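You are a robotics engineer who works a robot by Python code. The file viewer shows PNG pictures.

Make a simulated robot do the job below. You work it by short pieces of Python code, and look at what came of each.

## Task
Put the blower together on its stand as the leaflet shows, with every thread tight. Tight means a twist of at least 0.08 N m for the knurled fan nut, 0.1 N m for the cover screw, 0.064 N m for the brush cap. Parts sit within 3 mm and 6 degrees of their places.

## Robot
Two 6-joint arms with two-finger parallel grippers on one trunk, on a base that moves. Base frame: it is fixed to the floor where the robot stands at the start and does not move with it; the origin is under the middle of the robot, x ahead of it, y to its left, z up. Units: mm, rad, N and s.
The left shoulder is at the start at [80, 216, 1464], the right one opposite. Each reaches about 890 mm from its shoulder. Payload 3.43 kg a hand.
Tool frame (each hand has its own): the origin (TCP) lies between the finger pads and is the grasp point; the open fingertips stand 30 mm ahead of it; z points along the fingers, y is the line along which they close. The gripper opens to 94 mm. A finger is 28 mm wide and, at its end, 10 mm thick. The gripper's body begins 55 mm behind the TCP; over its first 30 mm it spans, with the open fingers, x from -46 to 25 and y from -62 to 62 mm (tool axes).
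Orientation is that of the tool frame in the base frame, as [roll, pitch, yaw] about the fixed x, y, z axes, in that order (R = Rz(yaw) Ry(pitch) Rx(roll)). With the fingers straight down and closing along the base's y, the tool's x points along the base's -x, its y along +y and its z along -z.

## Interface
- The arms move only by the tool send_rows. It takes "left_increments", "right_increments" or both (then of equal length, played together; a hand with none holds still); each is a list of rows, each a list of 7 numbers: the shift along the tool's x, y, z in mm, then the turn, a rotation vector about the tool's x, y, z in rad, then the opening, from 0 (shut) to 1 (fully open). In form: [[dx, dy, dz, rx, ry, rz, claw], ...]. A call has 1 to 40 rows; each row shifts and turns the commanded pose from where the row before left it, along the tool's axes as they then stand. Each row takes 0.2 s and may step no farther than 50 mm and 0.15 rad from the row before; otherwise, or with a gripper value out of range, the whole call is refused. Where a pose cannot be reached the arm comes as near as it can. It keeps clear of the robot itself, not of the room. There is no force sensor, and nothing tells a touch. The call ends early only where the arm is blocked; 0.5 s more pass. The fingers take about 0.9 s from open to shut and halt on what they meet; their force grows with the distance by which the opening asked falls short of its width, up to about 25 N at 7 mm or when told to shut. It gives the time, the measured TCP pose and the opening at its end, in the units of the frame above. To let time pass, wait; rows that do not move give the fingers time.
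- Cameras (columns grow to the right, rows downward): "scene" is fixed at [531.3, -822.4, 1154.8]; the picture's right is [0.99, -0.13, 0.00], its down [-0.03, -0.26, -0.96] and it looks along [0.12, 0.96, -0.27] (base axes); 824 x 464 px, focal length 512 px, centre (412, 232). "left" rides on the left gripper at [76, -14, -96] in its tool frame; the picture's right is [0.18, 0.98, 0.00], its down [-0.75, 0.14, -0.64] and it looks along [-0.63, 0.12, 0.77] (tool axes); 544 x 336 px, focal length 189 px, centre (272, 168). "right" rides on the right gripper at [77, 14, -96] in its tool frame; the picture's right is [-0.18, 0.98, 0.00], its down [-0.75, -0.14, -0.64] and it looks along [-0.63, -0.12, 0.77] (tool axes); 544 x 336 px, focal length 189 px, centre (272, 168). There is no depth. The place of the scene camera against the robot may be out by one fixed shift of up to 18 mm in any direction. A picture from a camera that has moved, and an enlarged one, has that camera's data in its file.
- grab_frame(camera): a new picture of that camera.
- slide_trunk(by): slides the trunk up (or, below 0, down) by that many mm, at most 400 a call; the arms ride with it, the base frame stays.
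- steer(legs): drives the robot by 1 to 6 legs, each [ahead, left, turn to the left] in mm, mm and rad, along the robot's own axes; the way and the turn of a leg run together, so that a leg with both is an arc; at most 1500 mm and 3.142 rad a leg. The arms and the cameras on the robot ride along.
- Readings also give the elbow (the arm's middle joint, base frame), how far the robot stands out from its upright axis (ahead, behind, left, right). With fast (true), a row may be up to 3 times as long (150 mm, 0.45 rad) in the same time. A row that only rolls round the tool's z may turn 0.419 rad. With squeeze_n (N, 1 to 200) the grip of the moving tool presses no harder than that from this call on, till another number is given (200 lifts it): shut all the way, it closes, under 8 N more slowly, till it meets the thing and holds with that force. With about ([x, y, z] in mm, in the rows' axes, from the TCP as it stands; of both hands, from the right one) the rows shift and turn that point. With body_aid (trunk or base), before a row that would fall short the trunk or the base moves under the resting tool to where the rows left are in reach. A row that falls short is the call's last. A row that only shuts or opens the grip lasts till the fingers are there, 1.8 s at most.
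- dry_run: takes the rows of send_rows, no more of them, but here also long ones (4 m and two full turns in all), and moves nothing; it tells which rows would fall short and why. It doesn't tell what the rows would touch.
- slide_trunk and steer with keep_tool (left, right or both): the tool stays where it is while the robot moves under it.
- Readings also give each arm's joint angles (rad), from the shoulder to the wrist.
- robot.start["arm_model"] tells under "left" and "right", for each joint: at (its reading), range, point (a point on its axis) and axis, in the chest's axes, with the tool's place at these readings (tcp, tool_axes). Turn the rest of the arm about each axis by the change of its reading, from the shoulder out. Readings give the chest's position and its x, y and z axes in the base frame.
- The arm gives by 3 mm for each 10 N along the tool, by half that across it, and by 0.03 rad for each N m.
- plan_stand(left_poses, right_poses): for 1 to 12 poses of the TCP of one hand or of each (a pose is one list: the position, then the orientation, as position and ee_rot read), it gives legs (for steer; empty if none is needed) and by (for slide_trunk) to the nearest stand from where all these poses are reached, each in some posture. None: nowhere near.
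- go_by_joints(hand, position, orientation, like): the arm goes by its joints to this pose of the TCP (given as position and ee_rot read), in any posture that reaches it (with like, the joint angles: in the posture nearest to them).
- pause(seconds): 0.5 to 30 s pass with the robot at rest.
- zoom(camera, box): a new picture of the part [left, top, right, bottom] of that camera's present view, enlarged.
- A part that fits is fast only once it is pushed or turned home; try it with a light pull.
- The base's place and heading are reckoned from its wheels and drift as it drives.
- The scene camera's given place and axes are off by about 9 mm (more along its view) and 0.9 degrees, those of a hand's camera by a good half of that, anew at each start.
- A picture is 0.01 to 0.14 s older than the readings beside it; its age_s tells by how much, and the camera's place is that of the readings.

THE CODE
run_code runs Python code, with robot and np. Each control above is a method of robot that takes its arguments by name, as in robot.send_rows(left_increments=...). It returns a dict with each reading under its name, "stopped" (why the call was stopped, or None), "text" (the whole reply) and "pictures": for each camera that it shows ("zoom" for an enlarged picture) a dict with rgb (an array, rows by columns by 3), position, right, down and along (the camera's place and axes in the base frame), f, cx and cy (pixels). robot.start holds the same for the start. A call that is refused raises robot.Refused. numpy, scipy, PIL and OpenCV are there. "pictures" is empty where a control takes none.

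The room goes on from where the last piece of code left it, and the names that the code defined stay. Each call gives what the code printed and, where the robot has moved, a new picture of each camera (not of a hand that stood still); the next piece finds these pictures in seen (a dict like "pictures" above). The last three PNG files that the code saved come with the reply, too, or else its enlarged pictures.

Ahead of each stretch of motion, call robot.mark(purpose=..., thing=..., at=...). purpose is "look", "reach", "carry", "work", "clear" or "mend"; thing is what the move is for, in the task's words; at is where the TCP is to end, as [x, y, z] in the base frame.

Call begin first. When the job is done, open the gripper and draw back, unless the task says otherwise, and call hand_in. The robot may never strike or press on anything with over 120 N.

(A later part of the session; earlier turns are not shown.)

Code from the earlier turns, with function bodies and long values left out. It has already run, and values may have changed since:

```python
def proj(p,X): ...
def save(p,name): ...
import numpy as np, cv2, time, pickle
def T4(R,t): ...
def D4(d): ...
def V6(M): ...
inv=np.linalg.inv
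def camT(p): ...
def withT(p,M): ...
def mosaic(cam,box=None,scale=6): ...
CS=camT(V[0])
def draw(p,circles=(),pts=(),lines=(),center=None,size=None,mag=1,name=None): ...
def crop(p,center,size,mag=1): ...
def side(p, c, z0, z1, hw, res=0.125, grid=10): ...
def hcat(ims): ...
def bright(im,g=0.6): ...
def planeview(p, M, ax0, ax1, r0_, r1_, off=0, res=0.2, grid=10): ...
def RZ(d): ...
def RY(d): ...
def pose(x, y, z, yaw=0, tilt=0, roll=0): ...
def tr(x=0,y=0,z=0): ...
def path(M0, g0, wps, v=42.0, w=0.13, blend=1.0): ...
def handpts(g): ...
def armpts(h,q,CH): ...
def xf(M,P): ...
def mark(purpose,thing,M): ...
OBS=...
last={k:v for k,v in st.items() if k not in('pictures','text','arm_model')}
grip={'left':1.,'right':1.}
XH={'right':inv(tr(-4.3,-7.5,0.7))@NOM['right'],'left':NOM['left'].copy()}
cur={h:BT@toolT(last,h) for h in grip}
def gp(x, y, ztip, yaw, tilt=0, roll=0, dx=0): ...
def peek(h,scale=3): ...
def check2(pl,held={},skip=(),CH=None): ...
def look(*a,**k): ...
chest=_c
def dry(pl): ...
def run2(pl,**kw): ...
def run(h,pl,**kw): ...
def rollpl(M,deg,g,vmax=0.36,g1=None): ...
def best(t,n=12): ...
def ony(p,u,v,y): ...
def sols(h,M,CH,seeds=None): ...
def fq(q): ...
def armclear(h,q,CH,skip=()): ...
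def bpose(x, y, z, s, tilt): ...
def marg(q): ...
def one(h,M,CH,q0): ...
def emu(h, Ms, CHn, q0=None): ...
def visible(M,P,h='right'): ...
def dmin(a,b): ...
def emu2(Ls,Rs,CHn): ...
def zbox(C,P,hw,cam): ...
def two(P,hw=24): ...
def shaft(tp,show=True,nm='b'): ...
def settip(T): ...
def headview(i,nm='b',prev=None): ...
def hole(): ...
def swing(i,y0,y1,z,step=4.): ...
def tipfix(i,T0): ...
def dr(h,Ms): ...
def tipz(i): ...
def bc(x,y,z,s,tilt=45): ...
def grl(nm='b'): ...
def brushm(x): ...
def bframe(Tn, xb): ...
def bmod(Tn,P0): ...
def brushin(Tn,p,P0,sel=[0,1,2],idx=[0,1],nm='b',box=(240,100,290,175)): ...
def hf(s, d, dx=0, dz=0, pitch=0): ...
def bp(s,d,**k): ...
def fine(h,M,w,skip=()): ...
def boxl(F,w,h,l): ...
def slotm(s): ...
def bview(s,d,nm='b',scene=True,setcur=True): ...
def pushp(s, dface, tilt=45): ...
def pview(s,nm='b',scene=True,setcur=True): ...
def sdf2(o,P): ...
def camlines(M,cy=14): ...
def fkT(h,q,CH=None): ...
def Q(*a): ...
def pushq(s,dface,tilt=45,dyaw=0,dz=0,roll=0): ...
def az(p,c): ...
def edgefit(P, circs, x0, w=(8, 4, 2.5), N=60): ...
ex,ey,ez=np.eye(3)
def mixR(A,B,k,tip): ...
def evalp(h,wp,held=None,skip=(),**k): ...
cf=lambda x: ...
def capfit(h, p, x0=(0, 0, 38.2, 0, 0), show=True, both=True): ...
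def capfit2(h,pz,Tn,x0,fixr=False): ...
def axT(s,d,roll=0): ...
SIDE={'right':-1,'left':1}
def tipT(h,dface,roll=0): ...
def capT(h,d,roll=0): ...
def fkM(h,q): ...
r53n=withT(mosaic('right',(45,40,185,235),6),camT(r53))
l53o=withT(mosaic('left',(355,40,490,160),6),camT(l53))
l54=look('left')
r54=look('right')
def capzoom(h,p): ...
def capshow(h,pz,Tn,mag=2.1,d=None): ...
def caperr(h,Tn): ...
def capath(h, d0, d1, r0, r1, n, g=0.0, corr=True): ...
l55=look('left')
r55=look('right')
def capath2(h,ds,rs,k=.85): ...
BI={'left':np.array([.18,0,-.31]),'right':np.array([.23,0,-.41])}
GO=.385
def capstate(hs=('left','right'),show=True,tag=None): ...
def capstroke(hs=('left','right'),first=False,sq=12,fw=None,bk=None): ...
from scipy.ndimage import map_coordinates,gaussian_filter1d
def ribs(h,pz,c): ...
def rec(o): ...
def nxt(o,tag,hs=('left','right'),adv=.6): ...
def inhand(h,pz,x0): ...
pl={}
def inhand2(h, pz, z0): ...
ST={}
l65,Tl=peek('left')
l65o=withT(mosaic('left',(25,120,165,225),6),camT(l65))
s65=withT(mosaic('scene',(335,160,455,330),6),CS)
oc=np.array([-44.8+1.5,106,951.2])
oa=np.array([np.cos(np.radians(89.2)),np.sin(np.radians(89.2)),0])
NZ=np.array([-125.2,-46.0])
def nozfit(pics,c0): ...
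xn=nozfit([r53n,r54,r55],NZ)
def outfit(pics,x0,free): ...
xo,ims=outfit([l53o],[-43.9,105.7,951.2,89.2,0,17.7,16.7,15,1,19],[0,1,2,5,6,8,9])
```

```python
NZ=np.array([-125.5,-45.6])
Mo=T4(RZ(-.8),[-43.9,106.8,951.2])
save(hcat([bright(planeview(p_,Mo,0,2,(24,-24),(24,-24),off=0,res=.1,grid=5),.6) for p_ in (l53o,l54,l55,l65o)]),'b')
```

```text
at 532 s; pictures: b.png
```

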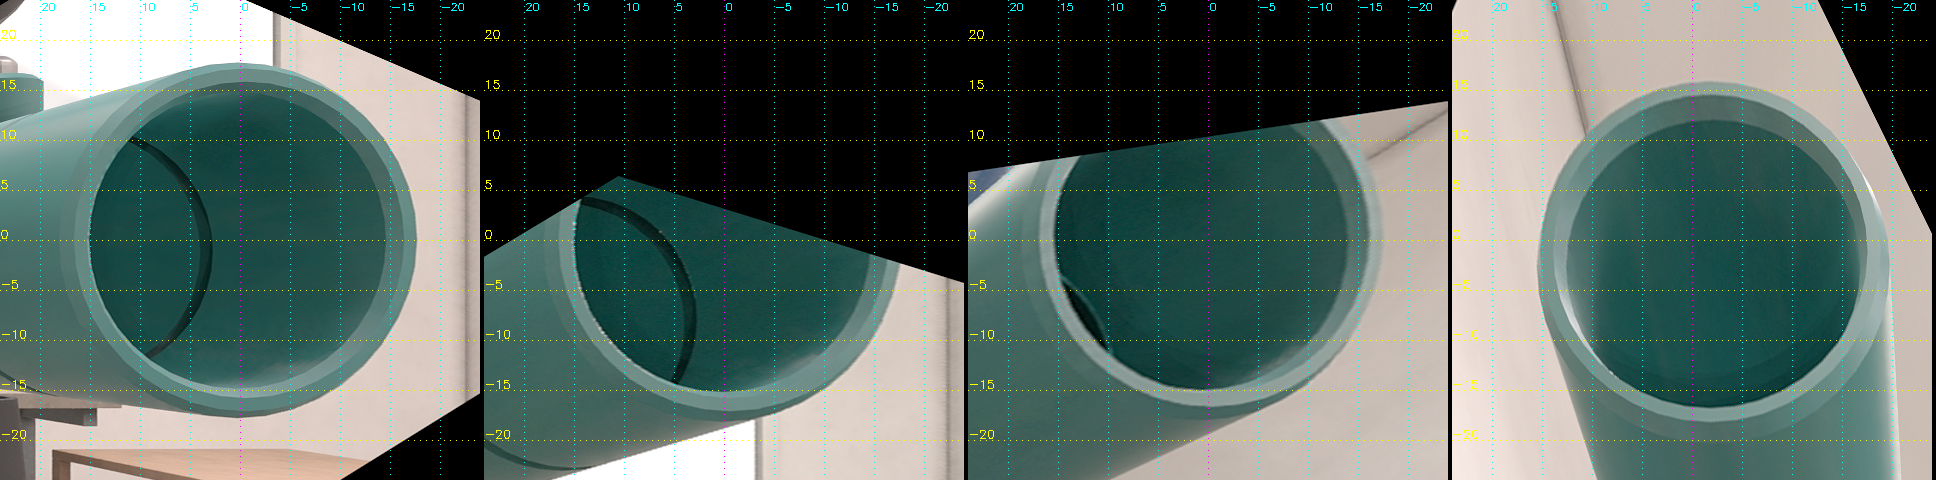

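```python
CH=chest();qn=np.array(last['left_joint angles']);print(fq(qn),CH[:3,3])
def ngrasp(yaw,tilt=75,hG=48,zax=14): return pose(*NZ,760+hG,yaw,tilt,180)@tr(0,0,-zax)
def nframe(yaw): return T4(RZ(yaw),[*NZ,760])      # z toward the tip, x = way the hand points
def oframe(d,beta,OM=(-45.5,106.3,951.2),hd=90.):
    a=RZ(hd)@ex;s=np.cross(a,ez);xx=-np.cos(np.radians(beta))*ez+np.sin(np.radians(beta))*s
    return T4(np.column_stack([xx,np.cross(a,xx),a]),np.array(OM)-d*a)
for yaw in (-45,-55,-65,-75,-85):
    G=ngrasp(yaw);q,m=one('left',G,CH,Q(-.8,0,1.2,1.0,-1.,1.));print(yaw,fq(q),round(m,2),fine('left',G,60,skip=[f'noz{i}' for i in range(6)])[:2],armclear('left',q,CH),(fkT('left',q)[:3,3]).round(0))
PN=inv(ngrasp(-65))@nframe(-65);print(PN.round(2))
for z in (1389,1430,1470,1509):
  CHz=tr(0,0,z-CH[2,3])@CH
  for beta in (0,15,30,45,60,75,90):
    M=oframe(0,beta)@inv(PN)
    print(z,beta,[(fq(q),round(marg(q),2)) for q in sols('left',M,CHz)][:3],fine('left',M,42)[:2] if z==1389 else '')
```

```text
[-0.07 0.22 0.79 1.60 -1.52 -1.18] [-439.027   89.354 1388.   ]
-45 [-1.17 -0.26 1.41 1.23 0.40 2.04] 0.69 [(21.9, 'table'), (38.1, 'plate0')] (92, 'table') [-135.  -36.  812.]
-55 [-0.96 -0.28 1.43 2.86 -0.15 0.27] -1 [(21.9, 'table'), (36.0, 'plate0')] (77, 'table') [-130.  -33.  812.]
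-65 [-0.83 -0.27 1.41 2.03 -0.33 1.01] 0.83 [(21.9, 'table'), (34.7, 'plate0')] (69, 'table') [-131.  -33.  812.]
-75 [-0.69 -0.22 1.38 1.71 -0.61 1.22] 0.93 [(21.9, 'table'), (34.4, 'plate0')] (69, 'table') [-129.  -33.  812.]
-85 [-0.58 -0.16 1.32 1.57 -0.87 1.26] 1.0 [(21.9, 'table'), (30.5, 'lug1')] (69, 'table') [-127.  -32.  812.]
[[  0.26   0.     0.97 -46.36]
 [ -0.    -1.     0.     0.  ]
 [  0.97   0.    -0.26  26.42]
 [  0.     0.     0.     1.  ]]
1389 0 [] [(30.6, 'outlet'), (68.4, 'cover')]
1389 15 [('[-0.35 -0.15 2.25 0.16 -1.77 -1.20]', 0.24)] [(30.6, 'outlet'), (68.2, 'cover')]
1389 30 [('[-0.43 -0.31 2.32 0.04 -1.43 -1.21]', 0.25)] [(30.6, 'outlet'), (68.2, 'cover')]
1389 45 [('[-0.52 -0.45 2.31 -0.13 -1.05 -1.14]', 0.26)] [(30.6, 'outlet'), (68.5, 'cover')]
1389 60 [('[-0.63 -0.55 2.23 -0.46 -0.68 -0.90]', 0.34), ('[-0.62 -0.55 2.22 2.69 0.68 2.24]', 0.18)] [(30.6, 'outlet'), (69.1, 'cover')]
1389 75 [('[-0.71 -0.58 2.08 -1.15 -0.47 -0.28]', 0.48), ('[-0.71 -0.58 2.08 1.99 0.47 2.86]', 0.14)] [(30.6, 'outlet'), (70.1, 'cover')]
1389 90 [('[-0.74 -0.56 1.89 -2.00 -0.53 0.48]', 0.59), ('[-0.74 -0.56 1.89 1.15 0.53 -2.66]', 0.34)] [(30.6, 'outlet'), (71.7, 'cover')]
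1430 0 [('[-0.29 -0.04 2.03 0.27 -1.90 -1.18]', 0.1)] 
1430 15 [('[-0.35 -0.19 2.15 0.16 -1.63 -1.22]', 0.37)] 
1430 30 [('[-0.43 -0.34 2.21 0.04 -1.29 -1.22]', 0.36)] 
1430 45 [('[-0.52 -0.47 2.19 -0.14 -0.91 -1.12]', 0.38)] 
1430 60 [('[-0.63 -0.54 2.09 -0.54 -0.57 -0.80]', 0.47), ('[-0.62 -0.54 2.09 2.60 0.57 2.34]', 0.26)] 
1430 75 [('[-0.71 -0.56 1.93 -1.38 -0.43 -0.02]', 0.6)] 
1430 90 [('[-0.74 -0.51 1.73 -2.16 -0.59 0.68]', 0.64), ('[-0.74 -0.51 1.73 0.98 0.59 -2.47]', 0.54)] 
1470 0 [('[-0.29 -0.06 1.93 0.26 -1.78 -1.22]', 0.23)] 
1470 15 [('[-0.35 -0.21 2.05 0.16 -1.50 -1.24]', 0.5)] 
1470 30 [('[-0.43 -0.35 2.09 0.04 -1.16 -1.22]', 0.47)] 
1470 45 [('[-0.52 -0.46 2.06 -0.16 -0.79 -1.10]', 0.51)] 
1470 60 [('[-0.63 -0.52 1.95 -0.65 -0.48 -0.67]', 0.61), ('[-0.62 -0.52 1.95 2.49 0.48 2.47]', 0.37)] 
1470 75 [('[-0.71 -0.52 1.78 -1.63 -0.42 0.25]', 0.63), ('[-0.71 -0.52 1.78 1.51 0.42 -2.89]', 0.11)] 
1470 90 [('[-0.74 -0.46 1.56 -2.29 -0.66 0.84]', 0.57), ('[-0.74 -0.46 1.56 0.85 0.66 -2.31]', 0.7)] 
1509 0 [('[-0.29 -0.08 1.82 0.25 -1.66 -1.25]', 0.34)] 
1509 15 [('[-0.35 -0.22 1.93 0.16 -1.38 -1.26]', 0.63)] 
1509 30 [('[-0.43 -0.35 1.97 0.04 -1.04 -1.23]', 0.6)] 
1509 45 [('[-0.52 -0.45 1.93 -0.18 -0.68 -1.07]', 0.64)] 
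1509 60 [('[-0.63 -0.49 1.81 -0.81 -0.39 -0.49]', 0.66), ('[-0.62 -0.49 1.81 2.33 0.39 2.65]', 0.35)] 
1509 75 [('[-0.71 -0.47 1.62 -1.87 -0.44 0.52]', 0.68), ('[-0.71 -0.47 1.62 1.27 0.44 -2.62]', 0.38)] 
1509 90 [('[-0.74 -0.39 1.36 -2.39 -0.75 0.97]', 0.47), ('[-0.74 -0.39 1.36 0.75 0.74 -2.17]', 0.76)]
at 532 s; pictures: none, as the robot has not moved
```

```python
OBS['capM']=('y',-.8,842.1,14.5,-54.5,-35);OBS['capP']=('y',0,842.1,14.5,35,55.3);OBS['outlet']=('y',-45.5,951.2,18.2,40,106.8)
OBS.pop('brushM',None)
cs=s65['position']
def blocks(h,q,M,CH,targets):
    P=np.vstack([armpts(h,q,CH),xf(M,handpts(.4))]);o=[]
    for t in targets:
        d=(np.array(t)-cs);L=np.linalg.norm(d);d/=L;r=P[:,:3]-cs;s=r@d;dist=np.linalg.norm(r-np.outer(s,d),axis=1)-P[:,3];o.append(round(float(dist[s<L].min())))
    return o
qr=np.array(last['right_joint angles']);TG=[(-63,106,951),(-63,130,951),(-45,200,951),(0,-50,842)]
for nm,M in [('now',cur['right'])]+[(str((x_,y_,z_,yw,tl)),gp(x_,y_,z_,yw,tl,180)) for x_,y_,z_,yw,tl in ((0,-110,842,90,90),(0,-140,860,80,85),(0,-160,880,70,80),(0,-200,880,60,75),(-20,-200,850,60,75),(-20,-240,860,50,70),(30,-120,930,75,80),(0,-130,850,70,85))]:
    q,m=one('right',M,CH,qr);print(nm,fq(q),round(m,2),blocks('right',q,M,CH,TG),fine('right',M,36)[0])
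G=ngrasp(-85);PN=inv(G)@nframe(-85)
M=cur['left']
W1=M@tr(0,0,-22)
W2=mixR(M,G,.5,[-65,80,835]);W3=mixR(M,G,.95,[-128,30,822]);
wl=[(M,GO),(W1,.45),(W2,.6),(W3,.66),(G,.66)]
pl,qs=evalp('left',wl,skip=('holders',));print(dry({'left':pl}))
```

```text
now [0.41 0.32 0.63 1.33 -1.89 2.36] 0.11 [-26, -29, -28, -27] (1.9, 'cup')
(0, -110, 842, 90, 90) [0.55 0.55 0.22 1.16 -1.93 0.69] -1 [-9, -6, -7, -11] (24.4, 'block')
(0, -140, 860, 80, 85) [0.66 0.26 0.88 1.27 -1.96 1.06] 0.04 [-6, -8, -4, -24] (53.3, 'block')
(0, -160, 880, 70, 80) [0.74 0.11 1.22 1.30 -1.89 1.25] 0.11 [22, 23, 27, -27] (85.3, 'block')
(0, -200, 880, 60, 75) [0.84 0.06 1.35 1.25 -1.82 1.33] 0.18 [26, 28, 33, -22] (86.3, 'block')
(-20, -200, 850, 60, 75) [0.88 0.05 1.26 1.22 -1.83 1.22] 0.18 [45, 45, 50, 4] (68.1, 'table')
(-20, -240, 860, 50, 70) [0.97 -0.00 1.42 1.18 -1.76 1.33] 0.24 [41, 41, 46, -6] (79.2, 'block')
(30, -120, 930, 75, 80) [0.59 0.12 1.37 1.36 -1.87 1.43] 0.13 [-7, -5, 0, 3] (26.9, 'lug2')
(0, -130, 850, 70, 85) [0.68 0.13 1.03 1.35 -1.83 1.11] 0.18 [34, 32, 35, 1] (51.8, 'table')
left rows 22 unreach [] q_end [-0.58 -0.16  0.    1.32  1.57 -0.87  1.26] maxdq 0.15 
  near {('hand', 'table'): (22.0, 0), ('hand', 'tube'): (10.8, 0), ('hand', 'cup'): (6.2, 0), ('hand', 'driver'): (18.9, 0), ('hand', 'driverH'): (16.0, 0), ('hand', 'capP'): (-8.5, 0), ('arm', 'driverH'): (23.9, 0), ('hand', 'noz0'): (8.8, 21), ('hand', 'noz1'): (10.5, 21), ('hand', 'noz2'): (16.1, 21)}
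['[-0.06 0.22 0.79 1.60 -1.53 -1.18]', '[-0.00 0.13 0.91 1.57 -1.55 -0.90]', '[0.01 0.01 1.08 1.56 -1.50 -0.47]', '[0.02 -0.09 1.23 1.53 -1.46 -0.05]', '[-0.04 -0.18 1.34 1.50 -1.36 0.37]', '[-0.14 -0.25 1.43 1.47 -1.26 0.79]', '[-0.32 -0.26 1.45 1.48 -1.10 1.17]', '[-0.58 -0.16 1.32 1.57 -0.87 1.26]']
arm (24, 'driverH')
fine [(-7.5, 'capP'), (6.0, 'capP'), (14.9, 'capP'), (16.7, 'capP'), (19.2, 'capP'), (23.3, 'capP'), (25.6, 'capP'), (28.1, 'capP'), (30.5, 'table'), (29.6, 'table'), (29.5, 'table'), (29.9, 'table'), (31.2, 'table'), (32.9, 'table'), (32.3, 'table'), (32.5, 'table'), (33.4, 'table'), (34.8, 'table'), (32.8, 'table'), (12.9, 'noz1'), (9.0, 'noz0'), (8.7, 'noz0')]
True
at 532 s; pictures: scene
```

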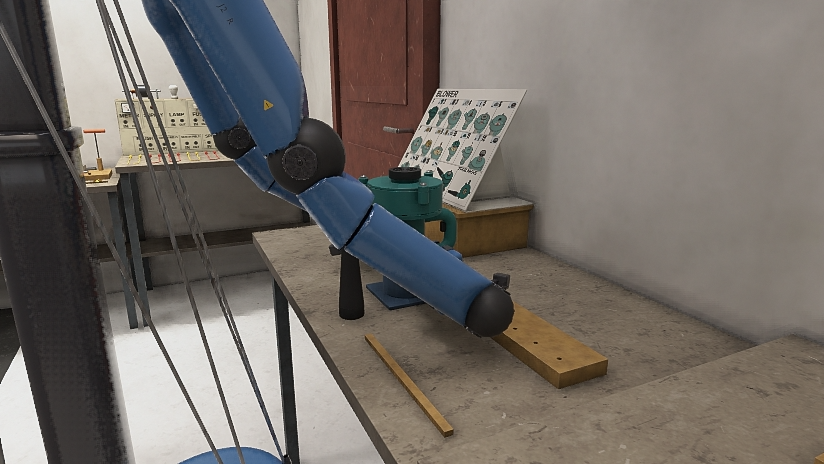

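```python
M=cur['left'];G=ngrasp(-85);Gh=G@tr(0,0,-14)
W1=M@tr(0,0,-22);W2=mixR(M,G,.55,[-75,72,835]);W3=mixR(M,G,.93,[-127,15,820])
pll=[(M,GO)]+path(M,GO,[(W1,.45),(W2,.6),(W3,.66),(Gh,.66)])
M=cur['right'];RE=gp(0,-135,858,72,85,180+55)
plr=[(M,GO)]+path(M,GO,[(tr(0,0,1)@M@tr(0,0,-20),GO),(RE,.45)])
pl={'left':pll,'right':plr}
print(check2(pl,{},('holders','capP','capM')))
print([fine('left',M_,g*94,skip=('holders',))[0] for M_,g in pll]);print([fine('right',M_,g*94,skip=('holders',))[0] for M_,g in plr])
q,m=one('right',RE,CH,qr);print(fq(q),m,blocks('right',q,RE,CH,TG))
okd=dry(pl);print(okd)
```

```text
left rows 21 unreach [] q_end [-0.54 -0.18  0.    1.36  1.54 -0.91  1.27] maxdq 0.15 
  near {('hand', 'table'): (22.0, 0), ('hand', 'tube'): (9.4, 0), ('hand', 'cup'): (1.6, 0), ('hand', 'driver'): (18.9, 0), ('hand', 'driverH'): (16.0, 0), ('arm', 'driverH'): (23.9, 0), ('hand', 'noz0'): (9.1, 20), ('hand', 'noz1'): (10.5, 20), ('hand', 'noz2'): (16.2, 19)}
right rows 21 unreach [] q_end [ 0.68  0.15  0.    1.03  1.34 -1.87  2.08] maxdq 0.13 
  near {('hand', 'tube'): (8.8, 0), ('hand', 'cup'): (1.0, 0)}
arms apart 90.0 0
(True, 1.0)
[(2.3, 'cup'), (3.8, 'capP'), (11.0, 'capP'), (14.3, 'capP'), (15.3, 'capP'), (18.1, 'capP'), (22.1, 'capP'), (24.3, 'capP'), (27.0, 'capP'), (30.3, 'capP'), (30.4, 'table'), (30.8, 'table'), (31.5, 'table'), (32.8, 'table'), (31.9, 'table'), (31.3, 'table'), (31.5, 'table'), (31.9, 'table'), (21.5, 'noz1'), (9.4, 'noz0'), (8.7, 'noz0')]
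[(1.9, 'cup'), (3.2, 'capM'), (16.3, 'capM'), (33.2, 'capM'), (43.1, 'table'), (47.6, 'table'), (51.0, 'table'), (51.6, 'table')]
[0.68 0.15 1.03 1.34 -1.87 2.08] 0.13641248904909564 [26, 24, 28, -7]
True
at 532 s; pictures: scene
```

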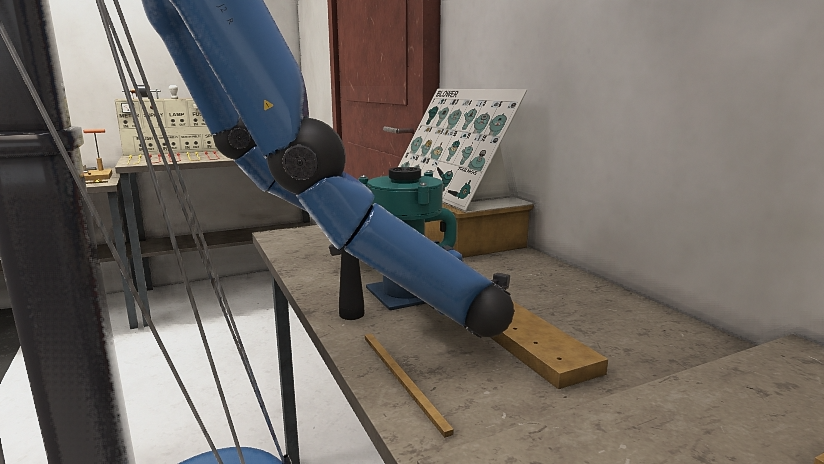

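```python
mark('reach','nozzle',G)
r=run2(pl)
l66=look('left');r66=look('right')
print(V6(inv(cur['left'])@G).round(3))
save(bright(draw(l66,circles=[([*NZ,760],22,ez),([*NZ,777],22,ez),([*NZ,920.2],10,ez)],mag=1),.6),'b')
s66=withT(mosaic('scene',(335,160,455,330),6),CS);save(bright(s66['rgb'],.7),'c')
```

```text
t 536.8 left read p=[-129.43  -18.45  814.8 ] zaxis=[ 0.087 -0.962 -0.261] yaw=95.09 w 61.6
t 536.8 right read p=[  -9.16 -163.82  860.75] zaxis=[ 0.304  0.948 -0.09 ] yaw=-115.05 w 42.0
loc n 541 med 0.059 sd [0.03 0.01 0.04]
left seen p=[-129.92  -18.77  814.26] zaxis=[ 0.087 -0.961 -0.264] yaw=95.05 diff(tool) [-0.97  2.07  0.19] [ 0.003 -0.005  0.006]
loc n 383 med 0.065 sd [0.02 0.02 0.02]
right seen p=[  -9.62 -163.56  861.31] zaxis=[ 0.304  0.949 -0.088] yaw=-114.94 diff(tool) [ 0.12 -0.73 -0.31] [ 0.001 -0.004 -0.003]
[ 1.027 -2.039 13.806 -0.003  0.005 -0.006]
at 537 s; pictures: scene, right, left, a.png, b.png, c.png
```

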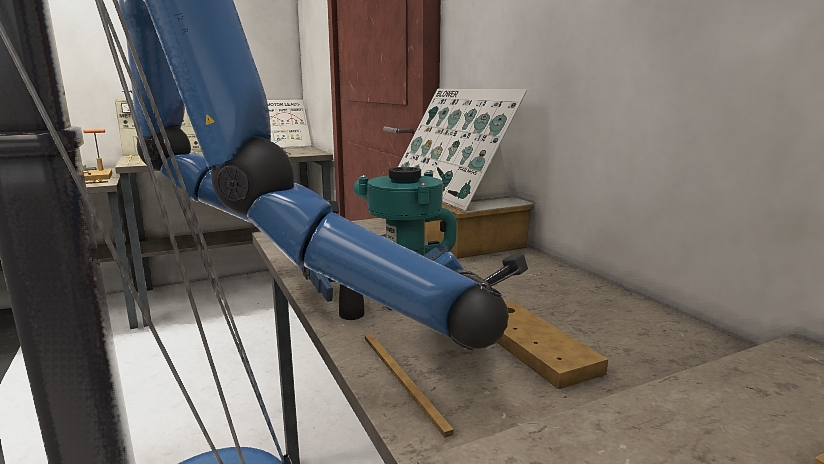

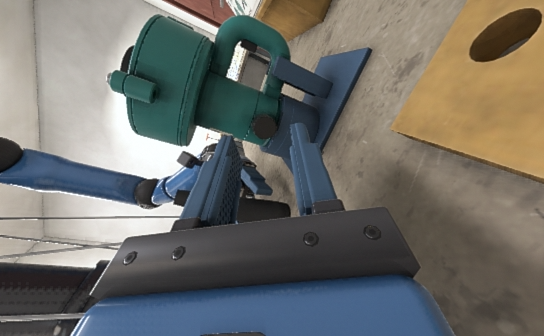

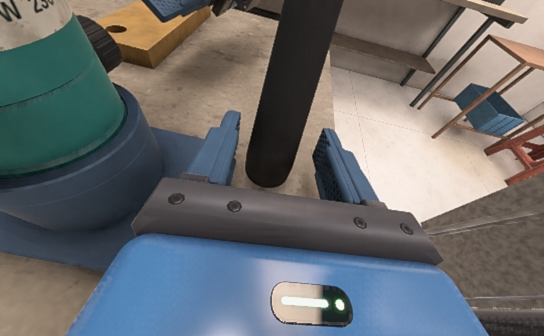

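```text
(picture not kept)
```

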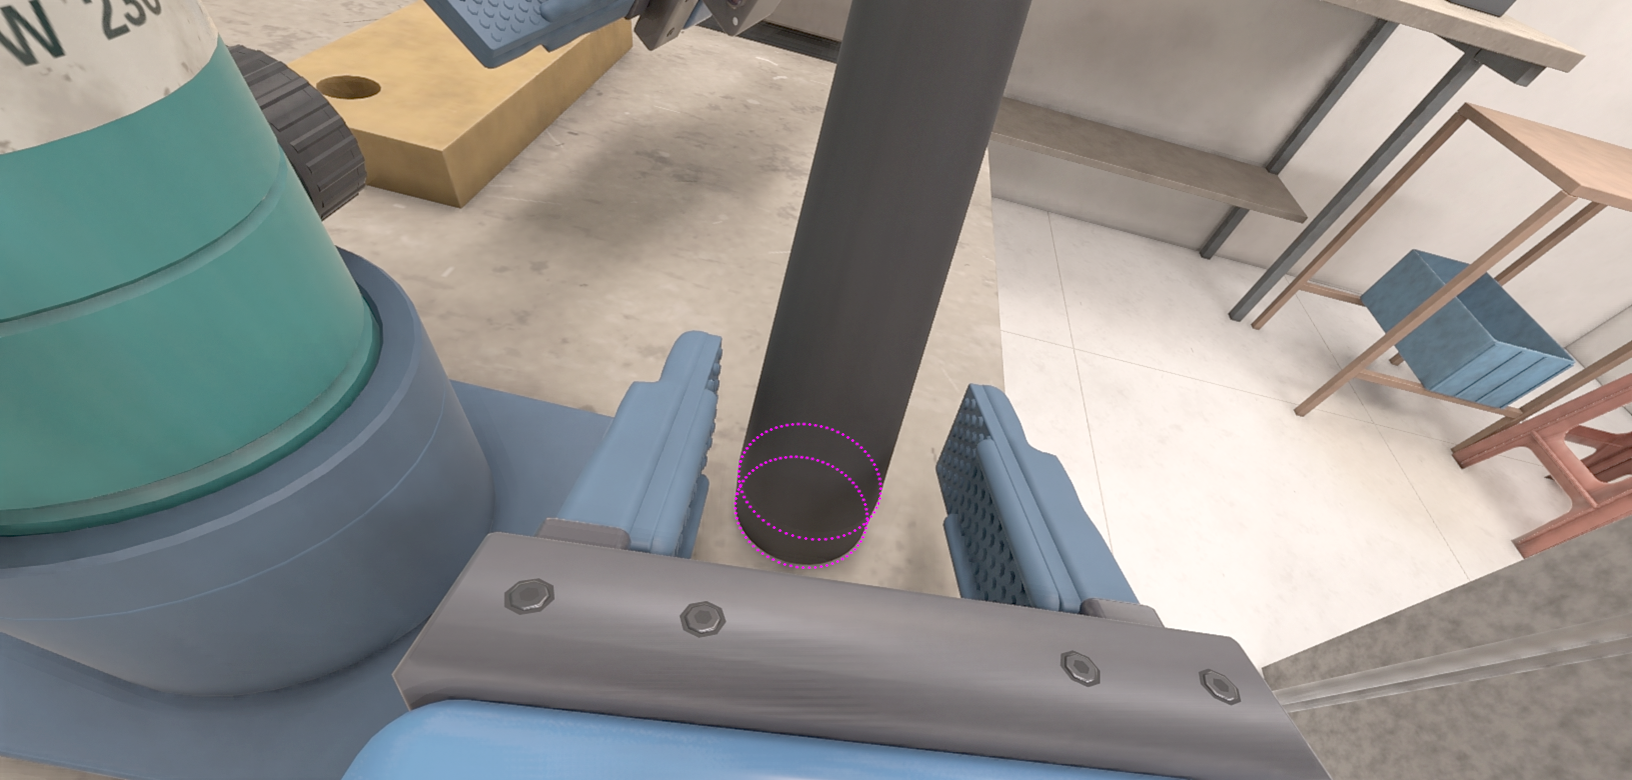

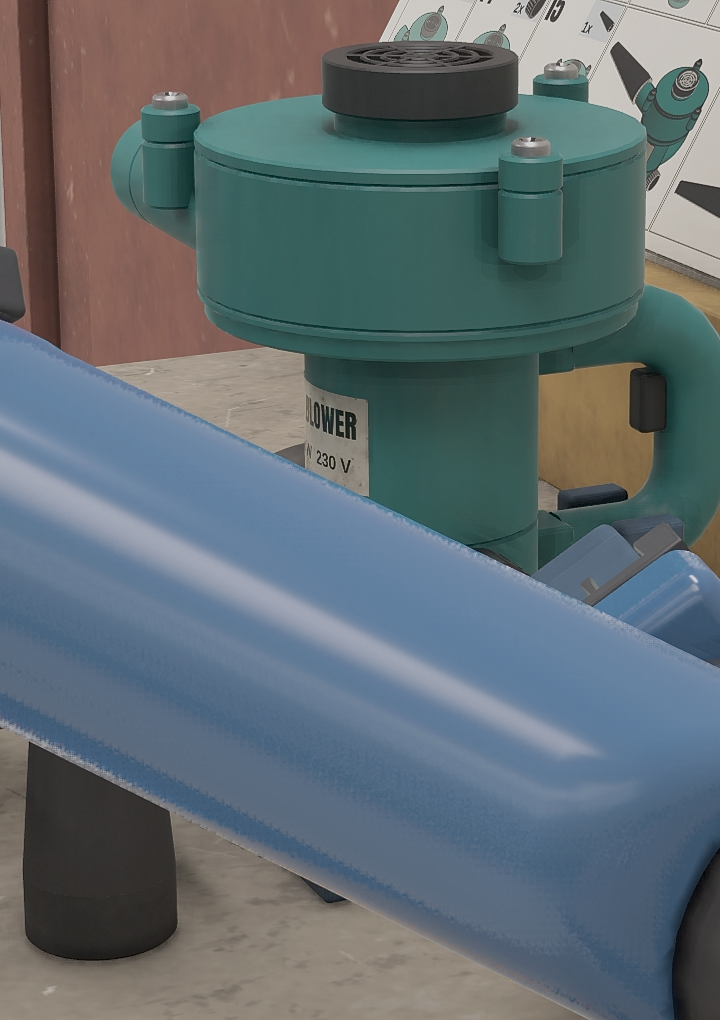

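```python
xn2=nozfit([l66],NZ)
G=ngrasp(-85,hG=47,zax=15)
pl=path(cur['left'],.66,[(G,.56)],v=7)
if dry({'left':pl}): run('left',pl)
l67,Tl=peek('left');print((inv(Tl)@nframe(-85)).round(3))
```

```text
fit [-125.22  -46.43   21.97] sd [0.01 0.03 0.02] med 0.1
t 537.9 left read p=[-125.22  -32.51  811.91] zaxis=[ 0.088 -0.963 -0.257] yaw=95.23 w 53.2
loc n 577 med 0.052 sd [0.03 0.01 0.03]
left seen p=[-125.59  -31.81  811.5 ] zaxis=[ 0.086 -0.962 -0.258] yaw=95.07 diff(tool) [ 0.79 -1.11  0.56] [0.002 0.001 0.001]
[[  0.258  -0.001   0.966 -46.224]
 [  0.001  -1.     -0.001   1.193]
 [  0.966   0.001  -0.258  26.543]
 [  0.      0.      0.      1.   ]]
at 538 s; pictures: scene, left, a.png
```

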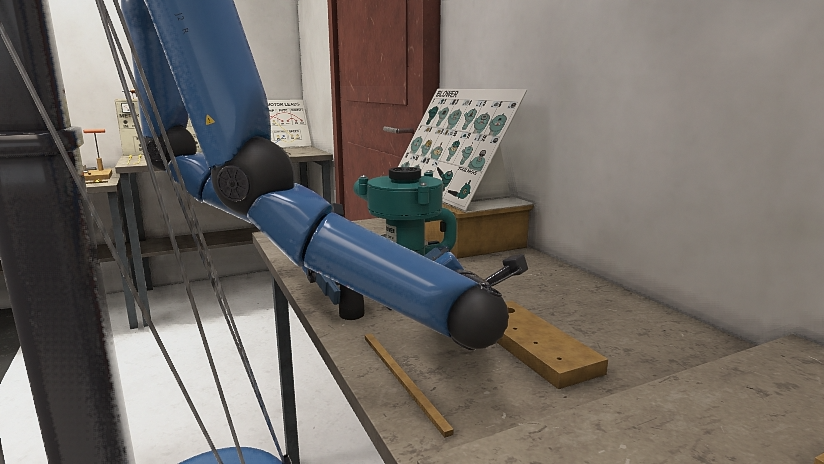

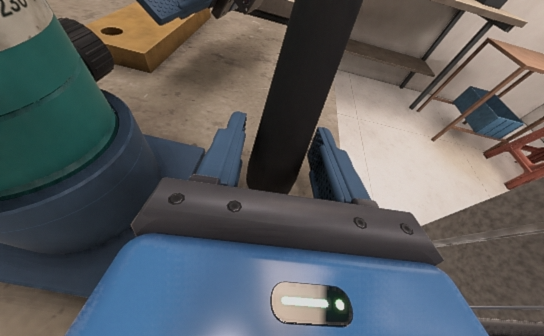

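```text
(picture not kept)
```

```python
NZ=np.array([-125.35,-46.0])
cur['left']=Tl.copy();M=Tl@tr(0,.65,0)
run('left',[(M,.56),(M,.56),(M,0.)],squeeze_n=200)
l68=look('left')
def nozR(z): return np.interp(z,[0,17,160.2],[22,22,10])
def nozsil(p,F,zs):
    # silhouette points of the nozzle (frame F: z from the wide end to the tip)
    c=xf(inv(F),p['position']);rho=np.hypot(*c[:2]);th=np.arctan2(c[1],c[0]);o=[]
    for sg in (-1,1):
        R=nozR(zs);k=np.where(zs>17,-12/143.2,0);Rc=R+k*(c[2]-zs);a=th+sg*np.arccos(Rc/rho)
        o.append(proj(p,xf(F,np.stack([R*np.cos(a),R*np.sin(a),zs],1))))
    return o
def nozpose(p,F0,free=(0,1,3,4),zs=np.r_[np.linspace(3,15,6),np.linspace(20,150,70)],w=(5,3,2),bias=0):
    from scipy.optimize import least_squares
    G=cv2.GaussianBlur(p['rgb'].astype(np.float32).mean(2),(0,0),.8);x=np.zeros(len(free));H_,W_=G.shape
    def Fx(x): d=np.zeros(6);d[list(free)]=x;d[3:]=np.radians(d[3:]);return F0@D4(d)
    for ww in w:
        U=np.vstack(nozsil(p,Fx(x),zs));U2=np.vstack(nozsil(p,Fx(x),zs+.1));t=U2-U;t/=np.linalg.norm(t,axis=1)[:,None];n=np.stack([t[:,1],-t[:,0]],1)
        s=np.arange(-ww,ww+.01,.1);S=U[:,None]+s[None,:,None]*n[:,None];I=map_coordinates(G,[S[...,1]-.5,S[...,0]-.5],order=3,mode='nearest');g=np.abs(np.gradient(I,axis=1))
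        ok=(U[:,1]>6)&(U[:,1]<H_-6)&(U[:,0]>6)&(U[:,0]<W_-6)&(g.max(1)>.5);E=U+s[g.argmax(1)][:,None]*n
        r=least_squares(lambda x:((np.vstack(nozsil(p,Fx(x),zs))-E)*n).sum(1)[ok],x,loss='cauchy',f_scale=.3);x=r.x
    print('nozzle offset',x.round(2),'n',ok.sum(),'med',np.median(np.abs(r.fun)).round(2));return Fx(x)
Fn=T4(RZ(-85),[*NZ,760])
F67=nozpose(l67,Fn);F68=nozpose(l68,Fn);F66=nozpose(l66,Fn)
im=bright(l68['rgb'],.6).copy()
for U in nozsil(l68,F68,np.arange(0,160,3.)):
    for u,v in U: cv2.circle(im,(int(u),int(v)),1,(255,0,255),-1)
save(im[:620,500:1200],'b')
```

```text
t 539.6 left read p=[-126.12  -34.    812.62] zaxis=[ 0.087 -0.963 -0.254] yaw=95.18 w 39.8
loc n 579 med 0.052 sd [0.03 0.01 0.03]
left seen p=[-126.64  -32.04  811.67] zaxis=[ 0.086 -0.964 -0.254] yaw=95.09 diff(tool) [0.2  0.41 0.09] [-0.     0.004 -0.002]
nozzle offset [-0.88  0.39  0.07  0.4 ] n 131 med 0.1
nozzle offset [-0.85  0.1  -0.07  0.12] n 93 med 0.09
nozzle offset [-1.26  0.34  0.06  0.47] n 130 med 0.09
at 540 s; pictures: scene, left, a.png, b.png
```

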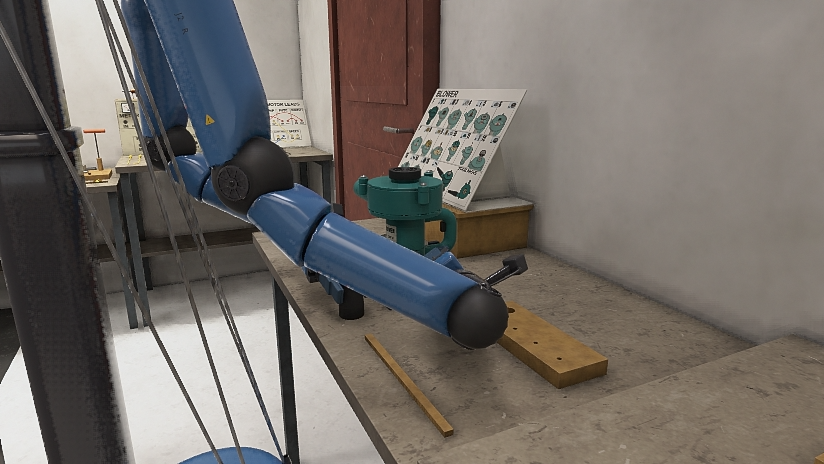

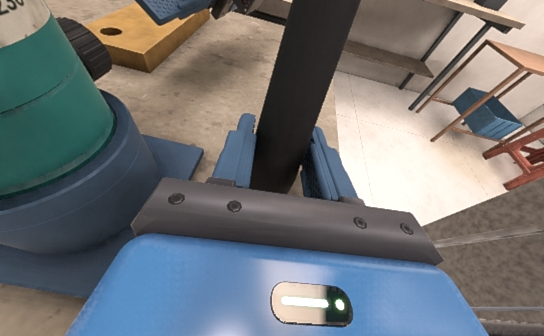

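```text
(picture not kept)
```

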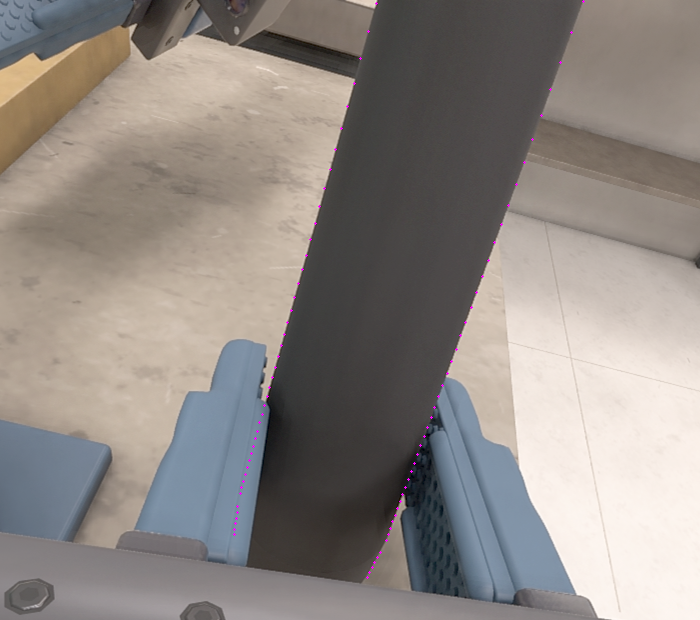

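```python
PN=inv(cur['left'])@Fn;PNfit=inv(cur['left'])@F68;print(PN.round(3))
for i in range(6): OBS.pop(f'noz{i}',None)
nzP=[]
for z in np.linspace(4,156,14):
    R=nozR(z)
    for t in np.linspace(0,2*np.pi,11)[:-1]: nzP.append([(R-4)*np.cos(t),(R-4)*np.sin(t),z])
nzP=np.hstack([xf(PN,np.array(nzP)),np.full((len(nzP),1),4.)])
CH=chest();BETA=18
PRE=oframe(-8,BETA)@inv(PN)
qg,_=one('left',tr(0,0,25)@cur['left'],CH,last['left_joint angles']);qp,m=one('left',PRE,CH,Q(-.35,-.15,2.25,.16,-1.77,-1.2));print(fq(qg),fq(qp),m)
def nzpose(k,base):
    q=qg+(qp-qg)*k;M=fkT('left',q);F=M@PN;return tr(*(np.array(base)-F[:3,3]))@M
for k in np.linspace(0,1,9):
    F=fkT('left',qg+(qp-qg)*k)@PN;print(round(k,2),F[:3,3].round(0),F[:3,2].round(2))
wl=[(tr(0,0,22)@cur['left'],0.),(nzpose(.25,[-128,15,820]),0.),(nzpose(.5,[-122,75,865]),0.),(nzpose(.75,[-95,125,915]),0.),(nzpose(.93,[-56,124,947]),0.),(PRE,0.)]
pl,qs=evalp('left',wl,held=nzP,skip=('table',));print(dry({'left':pl}))
def camat(h,M): 
    C=M@XH[h];return dict(position=C[:3,3],right=C[:3,0],down=C[:3,1],along=C[:3,2],f=189,cx=272,cy=168)
print(camT(l68).round(2),(cur['left']@XH['left']).round(2))
for i,(M,g) in enumerate(pl):
    c=camat('left',M);print(i,(M@PN)[:3,3].round(0),c['position'].round(0),proj(c,np.array([-45.5,106.5,951.2])).round(0),round(float((np.array([-45.5,106.5,951.2])-c['position'])@c['along'])),fq(qs[i]))
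```

```text
[[  0.254   0.001   0.967 -46.425]
 [  0.002  -1.      0.001  -0.092]
 [  0.967   0.001  -0.254  26.662]
 [  0.      0.      0.      1.   ]]
[-0.58 -0.19 1.44 1.51 -0.87 1.36] [-0.34 -0.18 2.28 0.14 -1.72 -1.23] 0.28498220723532475
0.0 [-125.  -46.  785.] [ 0. -0.  1.]
0.12 [-104.  -42.  809.] [-0.45 -0.03  0.89]
0.25 [-84. -36. 836.] [-0.79  0.03  0.62]
0.38 [-69. -26. 863.] [-0.95  0.18  0.26]
0.5 [-58. -12. 887.] [-0.92  0.39 -0.07]
0.62 [-51.   7. 907.] [-0.74  0.61 -0.27]
0.75 [-47.  34. 924.] [-0.49  0.81 -0.32]
0.88 [-45.  70. 937.] [-0.22  0.95 -0.21]
1.0 [-45. 114. 951.] [-0.  1. -0.]
left rows 30 unreach [] q_end [-0.34 -0.18  0.    2.28  0.14 -1.72 -1.23] maxdq 0.12 
  near {('held', 'outlet'): (7.5, 29)}
['[-0.58 -0.16 1.34 1.56 -0.87 1.27]', '[-0.52 -0.23 1.50 1.42 -0.97 1.13]', '[-0.46 -0.29 1.62 1.30 -1.08 0.83]', '[-0.39 -0.35 1.74 1.18 -1.18 0.53]', '[-0.30 -0.38 1.85 1.04 -1.31 0.22]', '[-0.22 -0.42 1.95 0.92 -1.40 -0.12]', '[-0.16 -0.41 2.07 0.77 -1.51 -0.42]', '[-0.11 -0.39 2.17 0.62 -1.59 -0.74]', '[-0.16 -0.32 2.25 0.44 -1.65 -0.97]', '[-0.29 -0.21 2.28 0.22 -1.71 -1.18]']
arm (72, 'table')
fine [(28.9, 'lug1'), (31.7, 'lug1'), (42.7, 'floor'), (44.5, 'floor'), (50.5, 'floor'), (57.3, 'floor'), (61.3, 'outlet'), (58.5, 'outlet'), (57.4, 'outlet'), (57.2, 'outlet'), (57.9, 'outlet'), (60.7, 'outlet'), (59.3, 'outlet'), (59.9, 'outlet'), (62.4, 'outlet'), (66.0, 'outlet'), (68.0, 'outlet'), (66.6, 'outlet'), (66.0, 'outlet'), (67.2, 'outlet'), (70.2, 'outlet'), (74.6, 'outlet'), (74.3, 'outlet'), (65.6, 'outlet'), (55.8, 'outlet'), (49.3, 'outlet'), (45.8, 'outlet'), (41.7, 'outlet'), (38.5, 'outlet'), (38.0, 'outlet')]
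True
[[  -0.97   -0.23   -0.06 -115.16]
 [  -0.15    0.79   -0.6    50.78]
 [   0.18   -0.57   -0.8   909.1 ]
 [   0.      0.      0.      1.  ]] [[  -0.97   -0.23   -0.06 -115.16]
 [  -0.15    0.79   -0.6    50.78]
 [   0.18   -0.57   -0.8   909.1 ]
 [   0.      0.      0.      1.  ]]
0 [-125.  -46.  764.] [-115.   51.  914.] [466. 149.] -68 [-0.58 -0.16 1.34 1.56 -0.87 1.27]
1 [-125.  -43.  779.] [-120.   53.  930.] [551. 107.] -52 [-0.57 -0.19 1.42 1.51 -0.88 1.30]
2 [-125.  -35.  786.] [-131.   58.  938.] [721.  41.] -37 [-0.55 -0.21 1.47 1.46 -0.92 1.22]
3 [-125.  -26.  790.] [-143.   64.  942.] [1087. -105.] -23 [-0.52 -0.23 1.50 1.42 -0.97 1.13]
4 [-125.  -18.  794.] [-156.   70.  946.] [2877. -862.] -8 [-0.50 -0.25 1.54 1.38 -1.00 1.03]
5 [-125.  -10.  799.] [-169.   77.  948.] [-2378.  1399.] 8 [-0.48 -0.27 1.58 1.34 -1.04 0.93]
6 [-125.   -2.  805.] [-182.   84.  950.] [-630.  658.] 25 [-0.46 -0.29 1.62 1.30 -1.08 0.83]
7 [-126.    5.  811.] [-195.   91.  950.] [-268.  510.] 43 [-0.44 -0.31 1.66 1.26 -1.11 0.73]
8 [-127.   12.  817.] [-207.  100.  950.] [-106.  447.] 60 [-0.42 -0.33 1.70 1.22 -1.14 0.63]
9 [-126.   20.  823.] [-215.  109.  949.] [-12. 411.] 77 [-0.39 -0.35 1.74 1.18 -1.18 0.53]
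10 [-124.   29.  829.] [-221.  120.  948.] [ 52. 386.] 92 [-0.36 -0.36 1.77 1.13 -1.23 0.43]
11 [-122.   38.  836.] [-226.  131.  946.] [ 99. 367.] 106 [-0.33 -0.37 1.81 1.08 -1.27 0.33]
12 [-121.   46.  842.] [-231.  143.  943.] [136. 351.] 120 [-0.30 -0.38 1.85 1.04 -1.31 0.22]
13 [-121.   54.  848.] [-234.  155.  941.] [165. 337.] 134 [-0.27 -0.39 1.88 0.99 -1.35 0.11]
14 [-121.   62.  855.] [-237.  168.  938.] [190. 325.] 147 [-0.25 -0.40 1.92 0.95 -1.37 -0.00]
15 [-121.   70.  861.] [-240.  181.  934.] [212. 314.] 160 [-0.22 -0.42 1.95 0.92 -1.40 -0.12]
16 [-120.   78.  868.] [-238.  194.  934.] [230. 302.] 170 [-0.19 -0.42 1.99 0.87 -1.43 -0.23]
17 [-115.   85.  877.] [-231.  207.  937.] [247. 290.] 176 [-0.17 -0.42 2.03 0.82 -1.47 -0.32]
18 [-111.   92.  885.] [-222.  219.  941.] [260. 277.] 182 [-0.16 -0.41 2.07 0.77 -1.51 -0.42]
19 [-106.  100.  893.] [-214.  232.  945.] [269. 264.] 187 [-0.14 -0.40 2.10 0.72 -1.54 -0.52]
20 [-102.  108.  900.] [-205.  245.  949.] [277. 252.] 193 [-0.12 -0.39 2.14 0.67 -1.57 -0.63]
21 [-99. 116. 907.] [-195.  258.  954.] [282. 241.] 199 [-0.11 -0.39 2.17 0.62 -1.59 -0.74]
22 [-95. 122. 914.] [-185.  269.  960.] [285. 230.] 203 [-0.10 -0.38 2.20 0.58 -1.60 -0.84]
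23 [-87. 124. 922.] [-170.  274.  971.] [287. 220.] 201 [-0.12 -0.36 2.23 0.51 -1.62 -0.91]
24 [-78. 124. 930.] [-152.  276.  984.] [286. 210.] 198 [-0.16 -0.32 2.25 0.44 -1.65 -0.97]
25 [-69. 123. 938.] [-136.  277.  998.] [282. 201.] 195 [-0.20 -0.28 2.27 0.37 -1.67 -1.04]
26 [-59. 123. 944.] [-119.  277. 1012.] [276. 193.] 193 [-0.23 -0.25 2.28 0.30 -1.69 -1.12]
27 [-51. 119. 949.] [-104.  271. 1025.] [271. 188.] 189 [-0.29 -0.21 2.28 0.22 -1.71 -1.18]
28 [-46. 115. 951.] [ -94.  265. 1035.] [268. 185.] 185 [-0.33 -0.19 2.28 0.15 -1.72 -1.22]
29 [-45. 114. 951.] [ -93.  263. 1036.] [267. 184.] 184 [-0.34 -0.18 2.28 0.14 -1.72 -1.23]
at 540 s; pictures: scene
```

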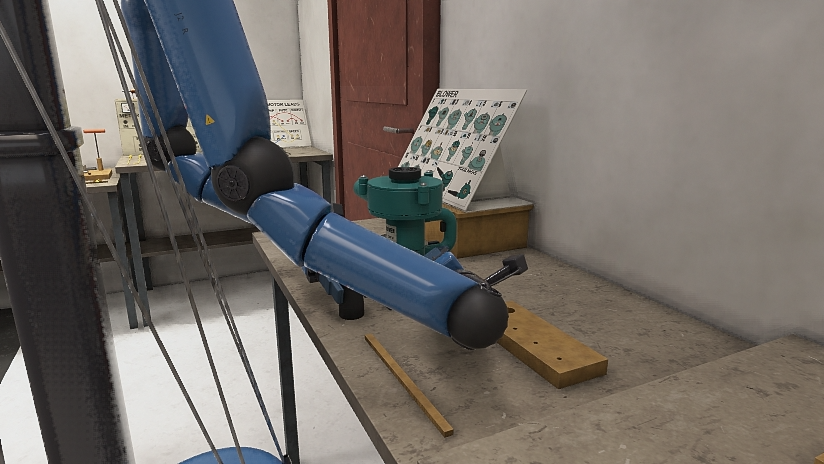

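```python
def mouth(pics,specs,x0,free,hd=89.2):
    x0=np.array(x0,float)
    def full(x): y=x0.copy();y[free]=x;return y
    def cf(x):
        X,Y,Z,R,Rf,Ri,ch=full(x);c=np.array([X,Y,Z]);a=RZ(hd)@ex;e1=np.cross(a,ez);e2=ez;o=[]
        for i,sp in enumerate(specs):
            for kind,a0,a1 in sp:
                o.append((i,c-(ch*a if kind=='R' else 0),{'R':R,'f':Rf,'i':Ri}[kind],e1,e2,a0,a1))
        return o
    x=full(edgefit(pics,cf,x0[free],w=(4,3,2),N=60));ims=[]
    for i,p_ in enumerate(pics):
        ims.append(bright(draw(p_,circles=[(c,r,RZ(hd)@ex) for j,c,r,*_ in cf(x[free]) if j==i],center=x[:3],size=int(p_['f']/np.linalg.norm(x[:3]-p_['position'])*60),mag=600/int(p_['f']/np.linalg.norm(x[:3]-p_['position'])*60)),.6))
    return x,ims
# before the caps: two views
xa,ims=mouth([l53o,l54],[[('R',110,250),('i',-60,60),('f',-60,60)],[('R',195,260),('i',-70,10),('f',-70,10)]],[-44.3,106.8,951.2,17.9,17,15.6,.9],[0,1,2,3,4,5])
save(hcat(ims),'b')
s68=withT(mosaic('scene',(340,160,455,215),6),CS)
xb,ims=mouth([l65o],[[('f',0,360),('i',200,340)]],[-46.2,105.8,951.2,*xa[3:]],[0,1,2],hd=90)
xc,ims2=mouth([s68],[[('R',125,235)]],[-45.5,106.3,951.2,*xa[3:]],[0,2],hd=90)
save(hcat(ims+ims2),'c')
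```

```text
fit [-44.36 106.94 951.27  17.95  17.16  15.62] sd [0.03 0.03 0.01 0.01 0.02 0.02] med 0.29
fit [-46.37 105.99 950.49] sd [0.05 0.15 0.25] med 0.97
fit [-45.34 951.65] sd [0.02 0.03] med 0.2
at 540 s; pictures: b.png, c.png
```

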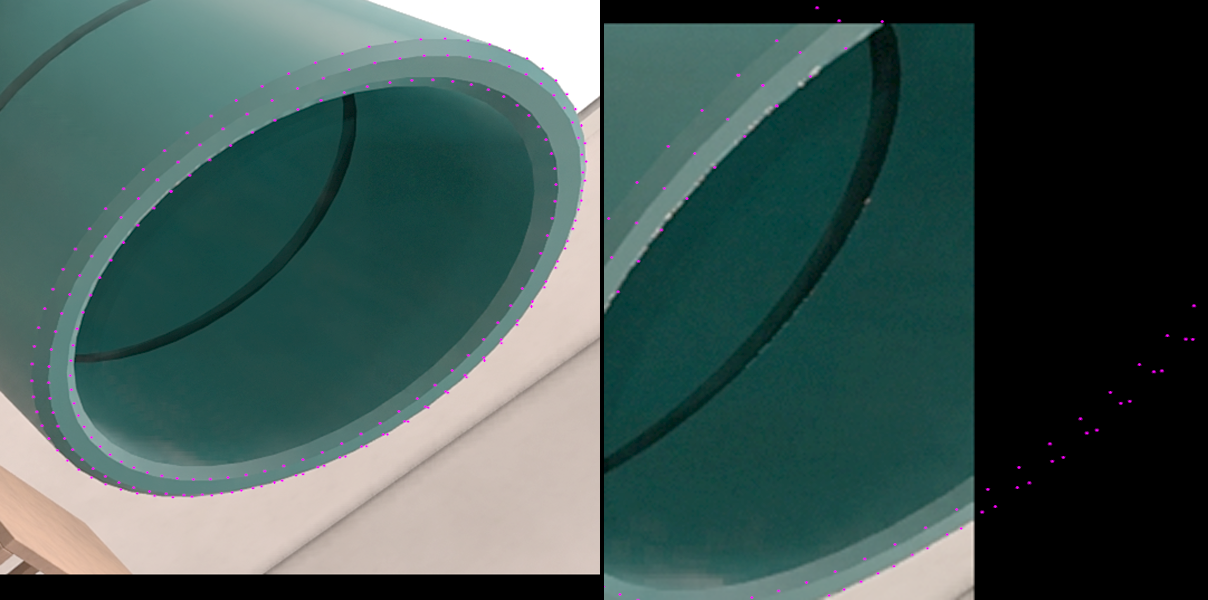

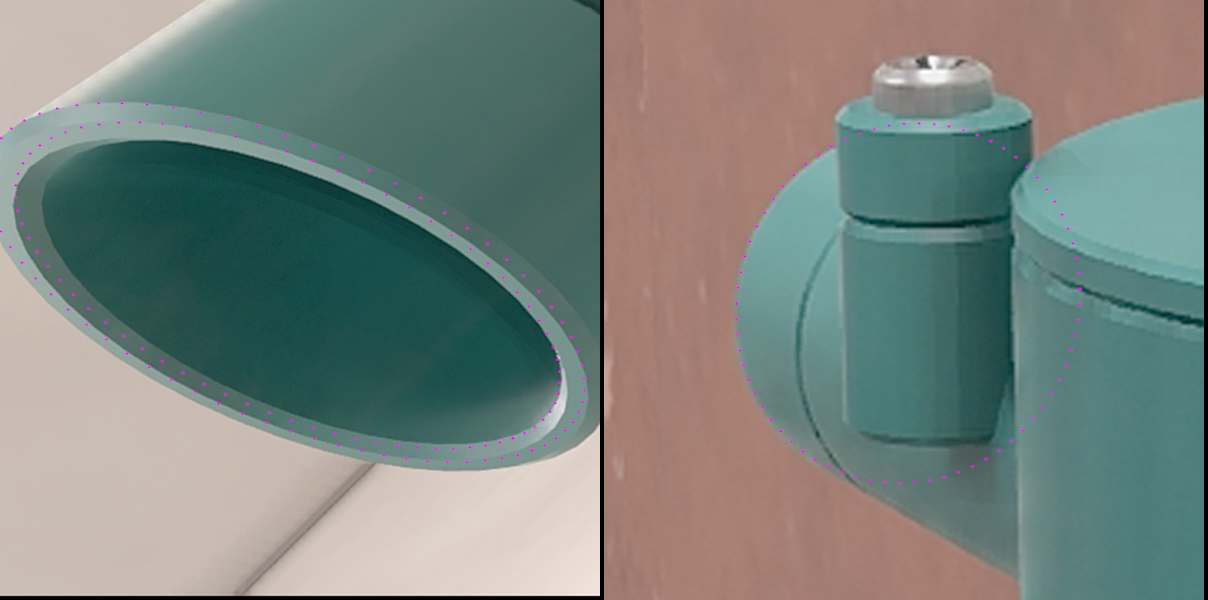

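```python
OM=np.array([-45.4,106.4,951.3]);HD=89.8
def oT(d,dx=0,dz=0): return tr(dx,0,dz)@oframe(d,BETA,OM,HD)@inv(PN)
PRE=oT(-6.5);qp,m=one('left',PRE,CH,qp)
wl=[(tr(0,0,22)@cur['left'],0.),(nzpose(.25,[-108,12,818]),0.),(nzpose(.5,[-92,75,862]),0.),(nzpose(.75,[-72,126,912]),0.),(nzpose(.93,[-50,124,946]),0.),(PRE,0.)]
pl,qs=evalp('left',wl,held=nzP,skip=('table',))
print('tip minX',min(xf(M@PN,np.array([0,0,160.]))[0] for M,g in pl),'low',min(xf(M,nzP)[:,2].min()-4 for M,g in pl[2:]))
print(check2({'left':pl,'right':[(cur['right'],grip['right'])]},{'left':nzP},('table',)))
print(dry({'left':pl}))
```

```text
left rows 30 unreach [] q_end [-0.34 -0.18  0.    2.28  0.14 -1.72 -1.23] maxdq 0.12 
  near {('held', 'outlet'): (6.0, 29)}
['[-0.58 -0.16 1.34 1.56 -0.87 1.27]', '[-0.51 -0.21 1.49 1.42 -0.97 1.13]', '[-0.44 -0.25 1.59 1.29 -1.09 0.83]', '[-0.37 -0.29 1.69 1.17 -1.20 0.53]', '[-0.28 -0.31 1.79 1.04 -1.34 0.22]', '[-0.19 -0.34 1.89 0.92 -1.43 -0.13]', '[-0.14 -0.33 2.00 0.77 -1.54 -0.43]', '[-0.09 -0.32 2.11 0.63 -1.61 -0.74]', '[-0.15 -0.28 2.21 0.45 -1.66 -0.99]', '[-0.28 -0.20 2.27 0.22 -1.71 -1.18]']
arm (72, 'table')
fine [(28.9, 'lug1'), (30.8, 'lug1'), (40.8, 'floor'), (40.0, 'floor'), (42.8, 'floor'), (47.7, 'floor'), (50.8, 'floor'), (47.9, 'outlet'), (43.0, 'outlet'), (39.3, 'outlet'), (37.6, 'outlet'), (38.3, 'outlet'), (40.3, 'outlet'), (38.5, 'outlet'), (38.7, 'outlet'), (40.4, 'outlet'), (41.9, 'outlet'), (42.9, 'outlet'), (45.9, 'outlet'), (50.6, 'outlet'), (56.5, 'outlet'), (63.3, 'outlet'), (64.9, 'outlet'), (59.4, 'outlet'), (52.6, 'outlet'), (47.7, 'outlet'), (45.0, 'outlet'), (41.0, 'outlet'), (37.3, 'outlet'), (36.6, 'outlet')]
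tip minX -246.9977452188762 low 782.8539192365403
left rows 30 unreach [] q_end [-0.34 -0.18  0.    2.28  0.14 -1.72 -1.23] maxdq 0.12 
  near {('held', 'outlet'): (6.0, 29)}
right rows 30 unreach [] q_end [ 0.68  0.15  0.    1.03  1.34 -1.87  2.08] maxdq 0.0 
  near {}
arms apart 113.0 0
(True, 6.0)
True
at 540 s; pictures: scene
```

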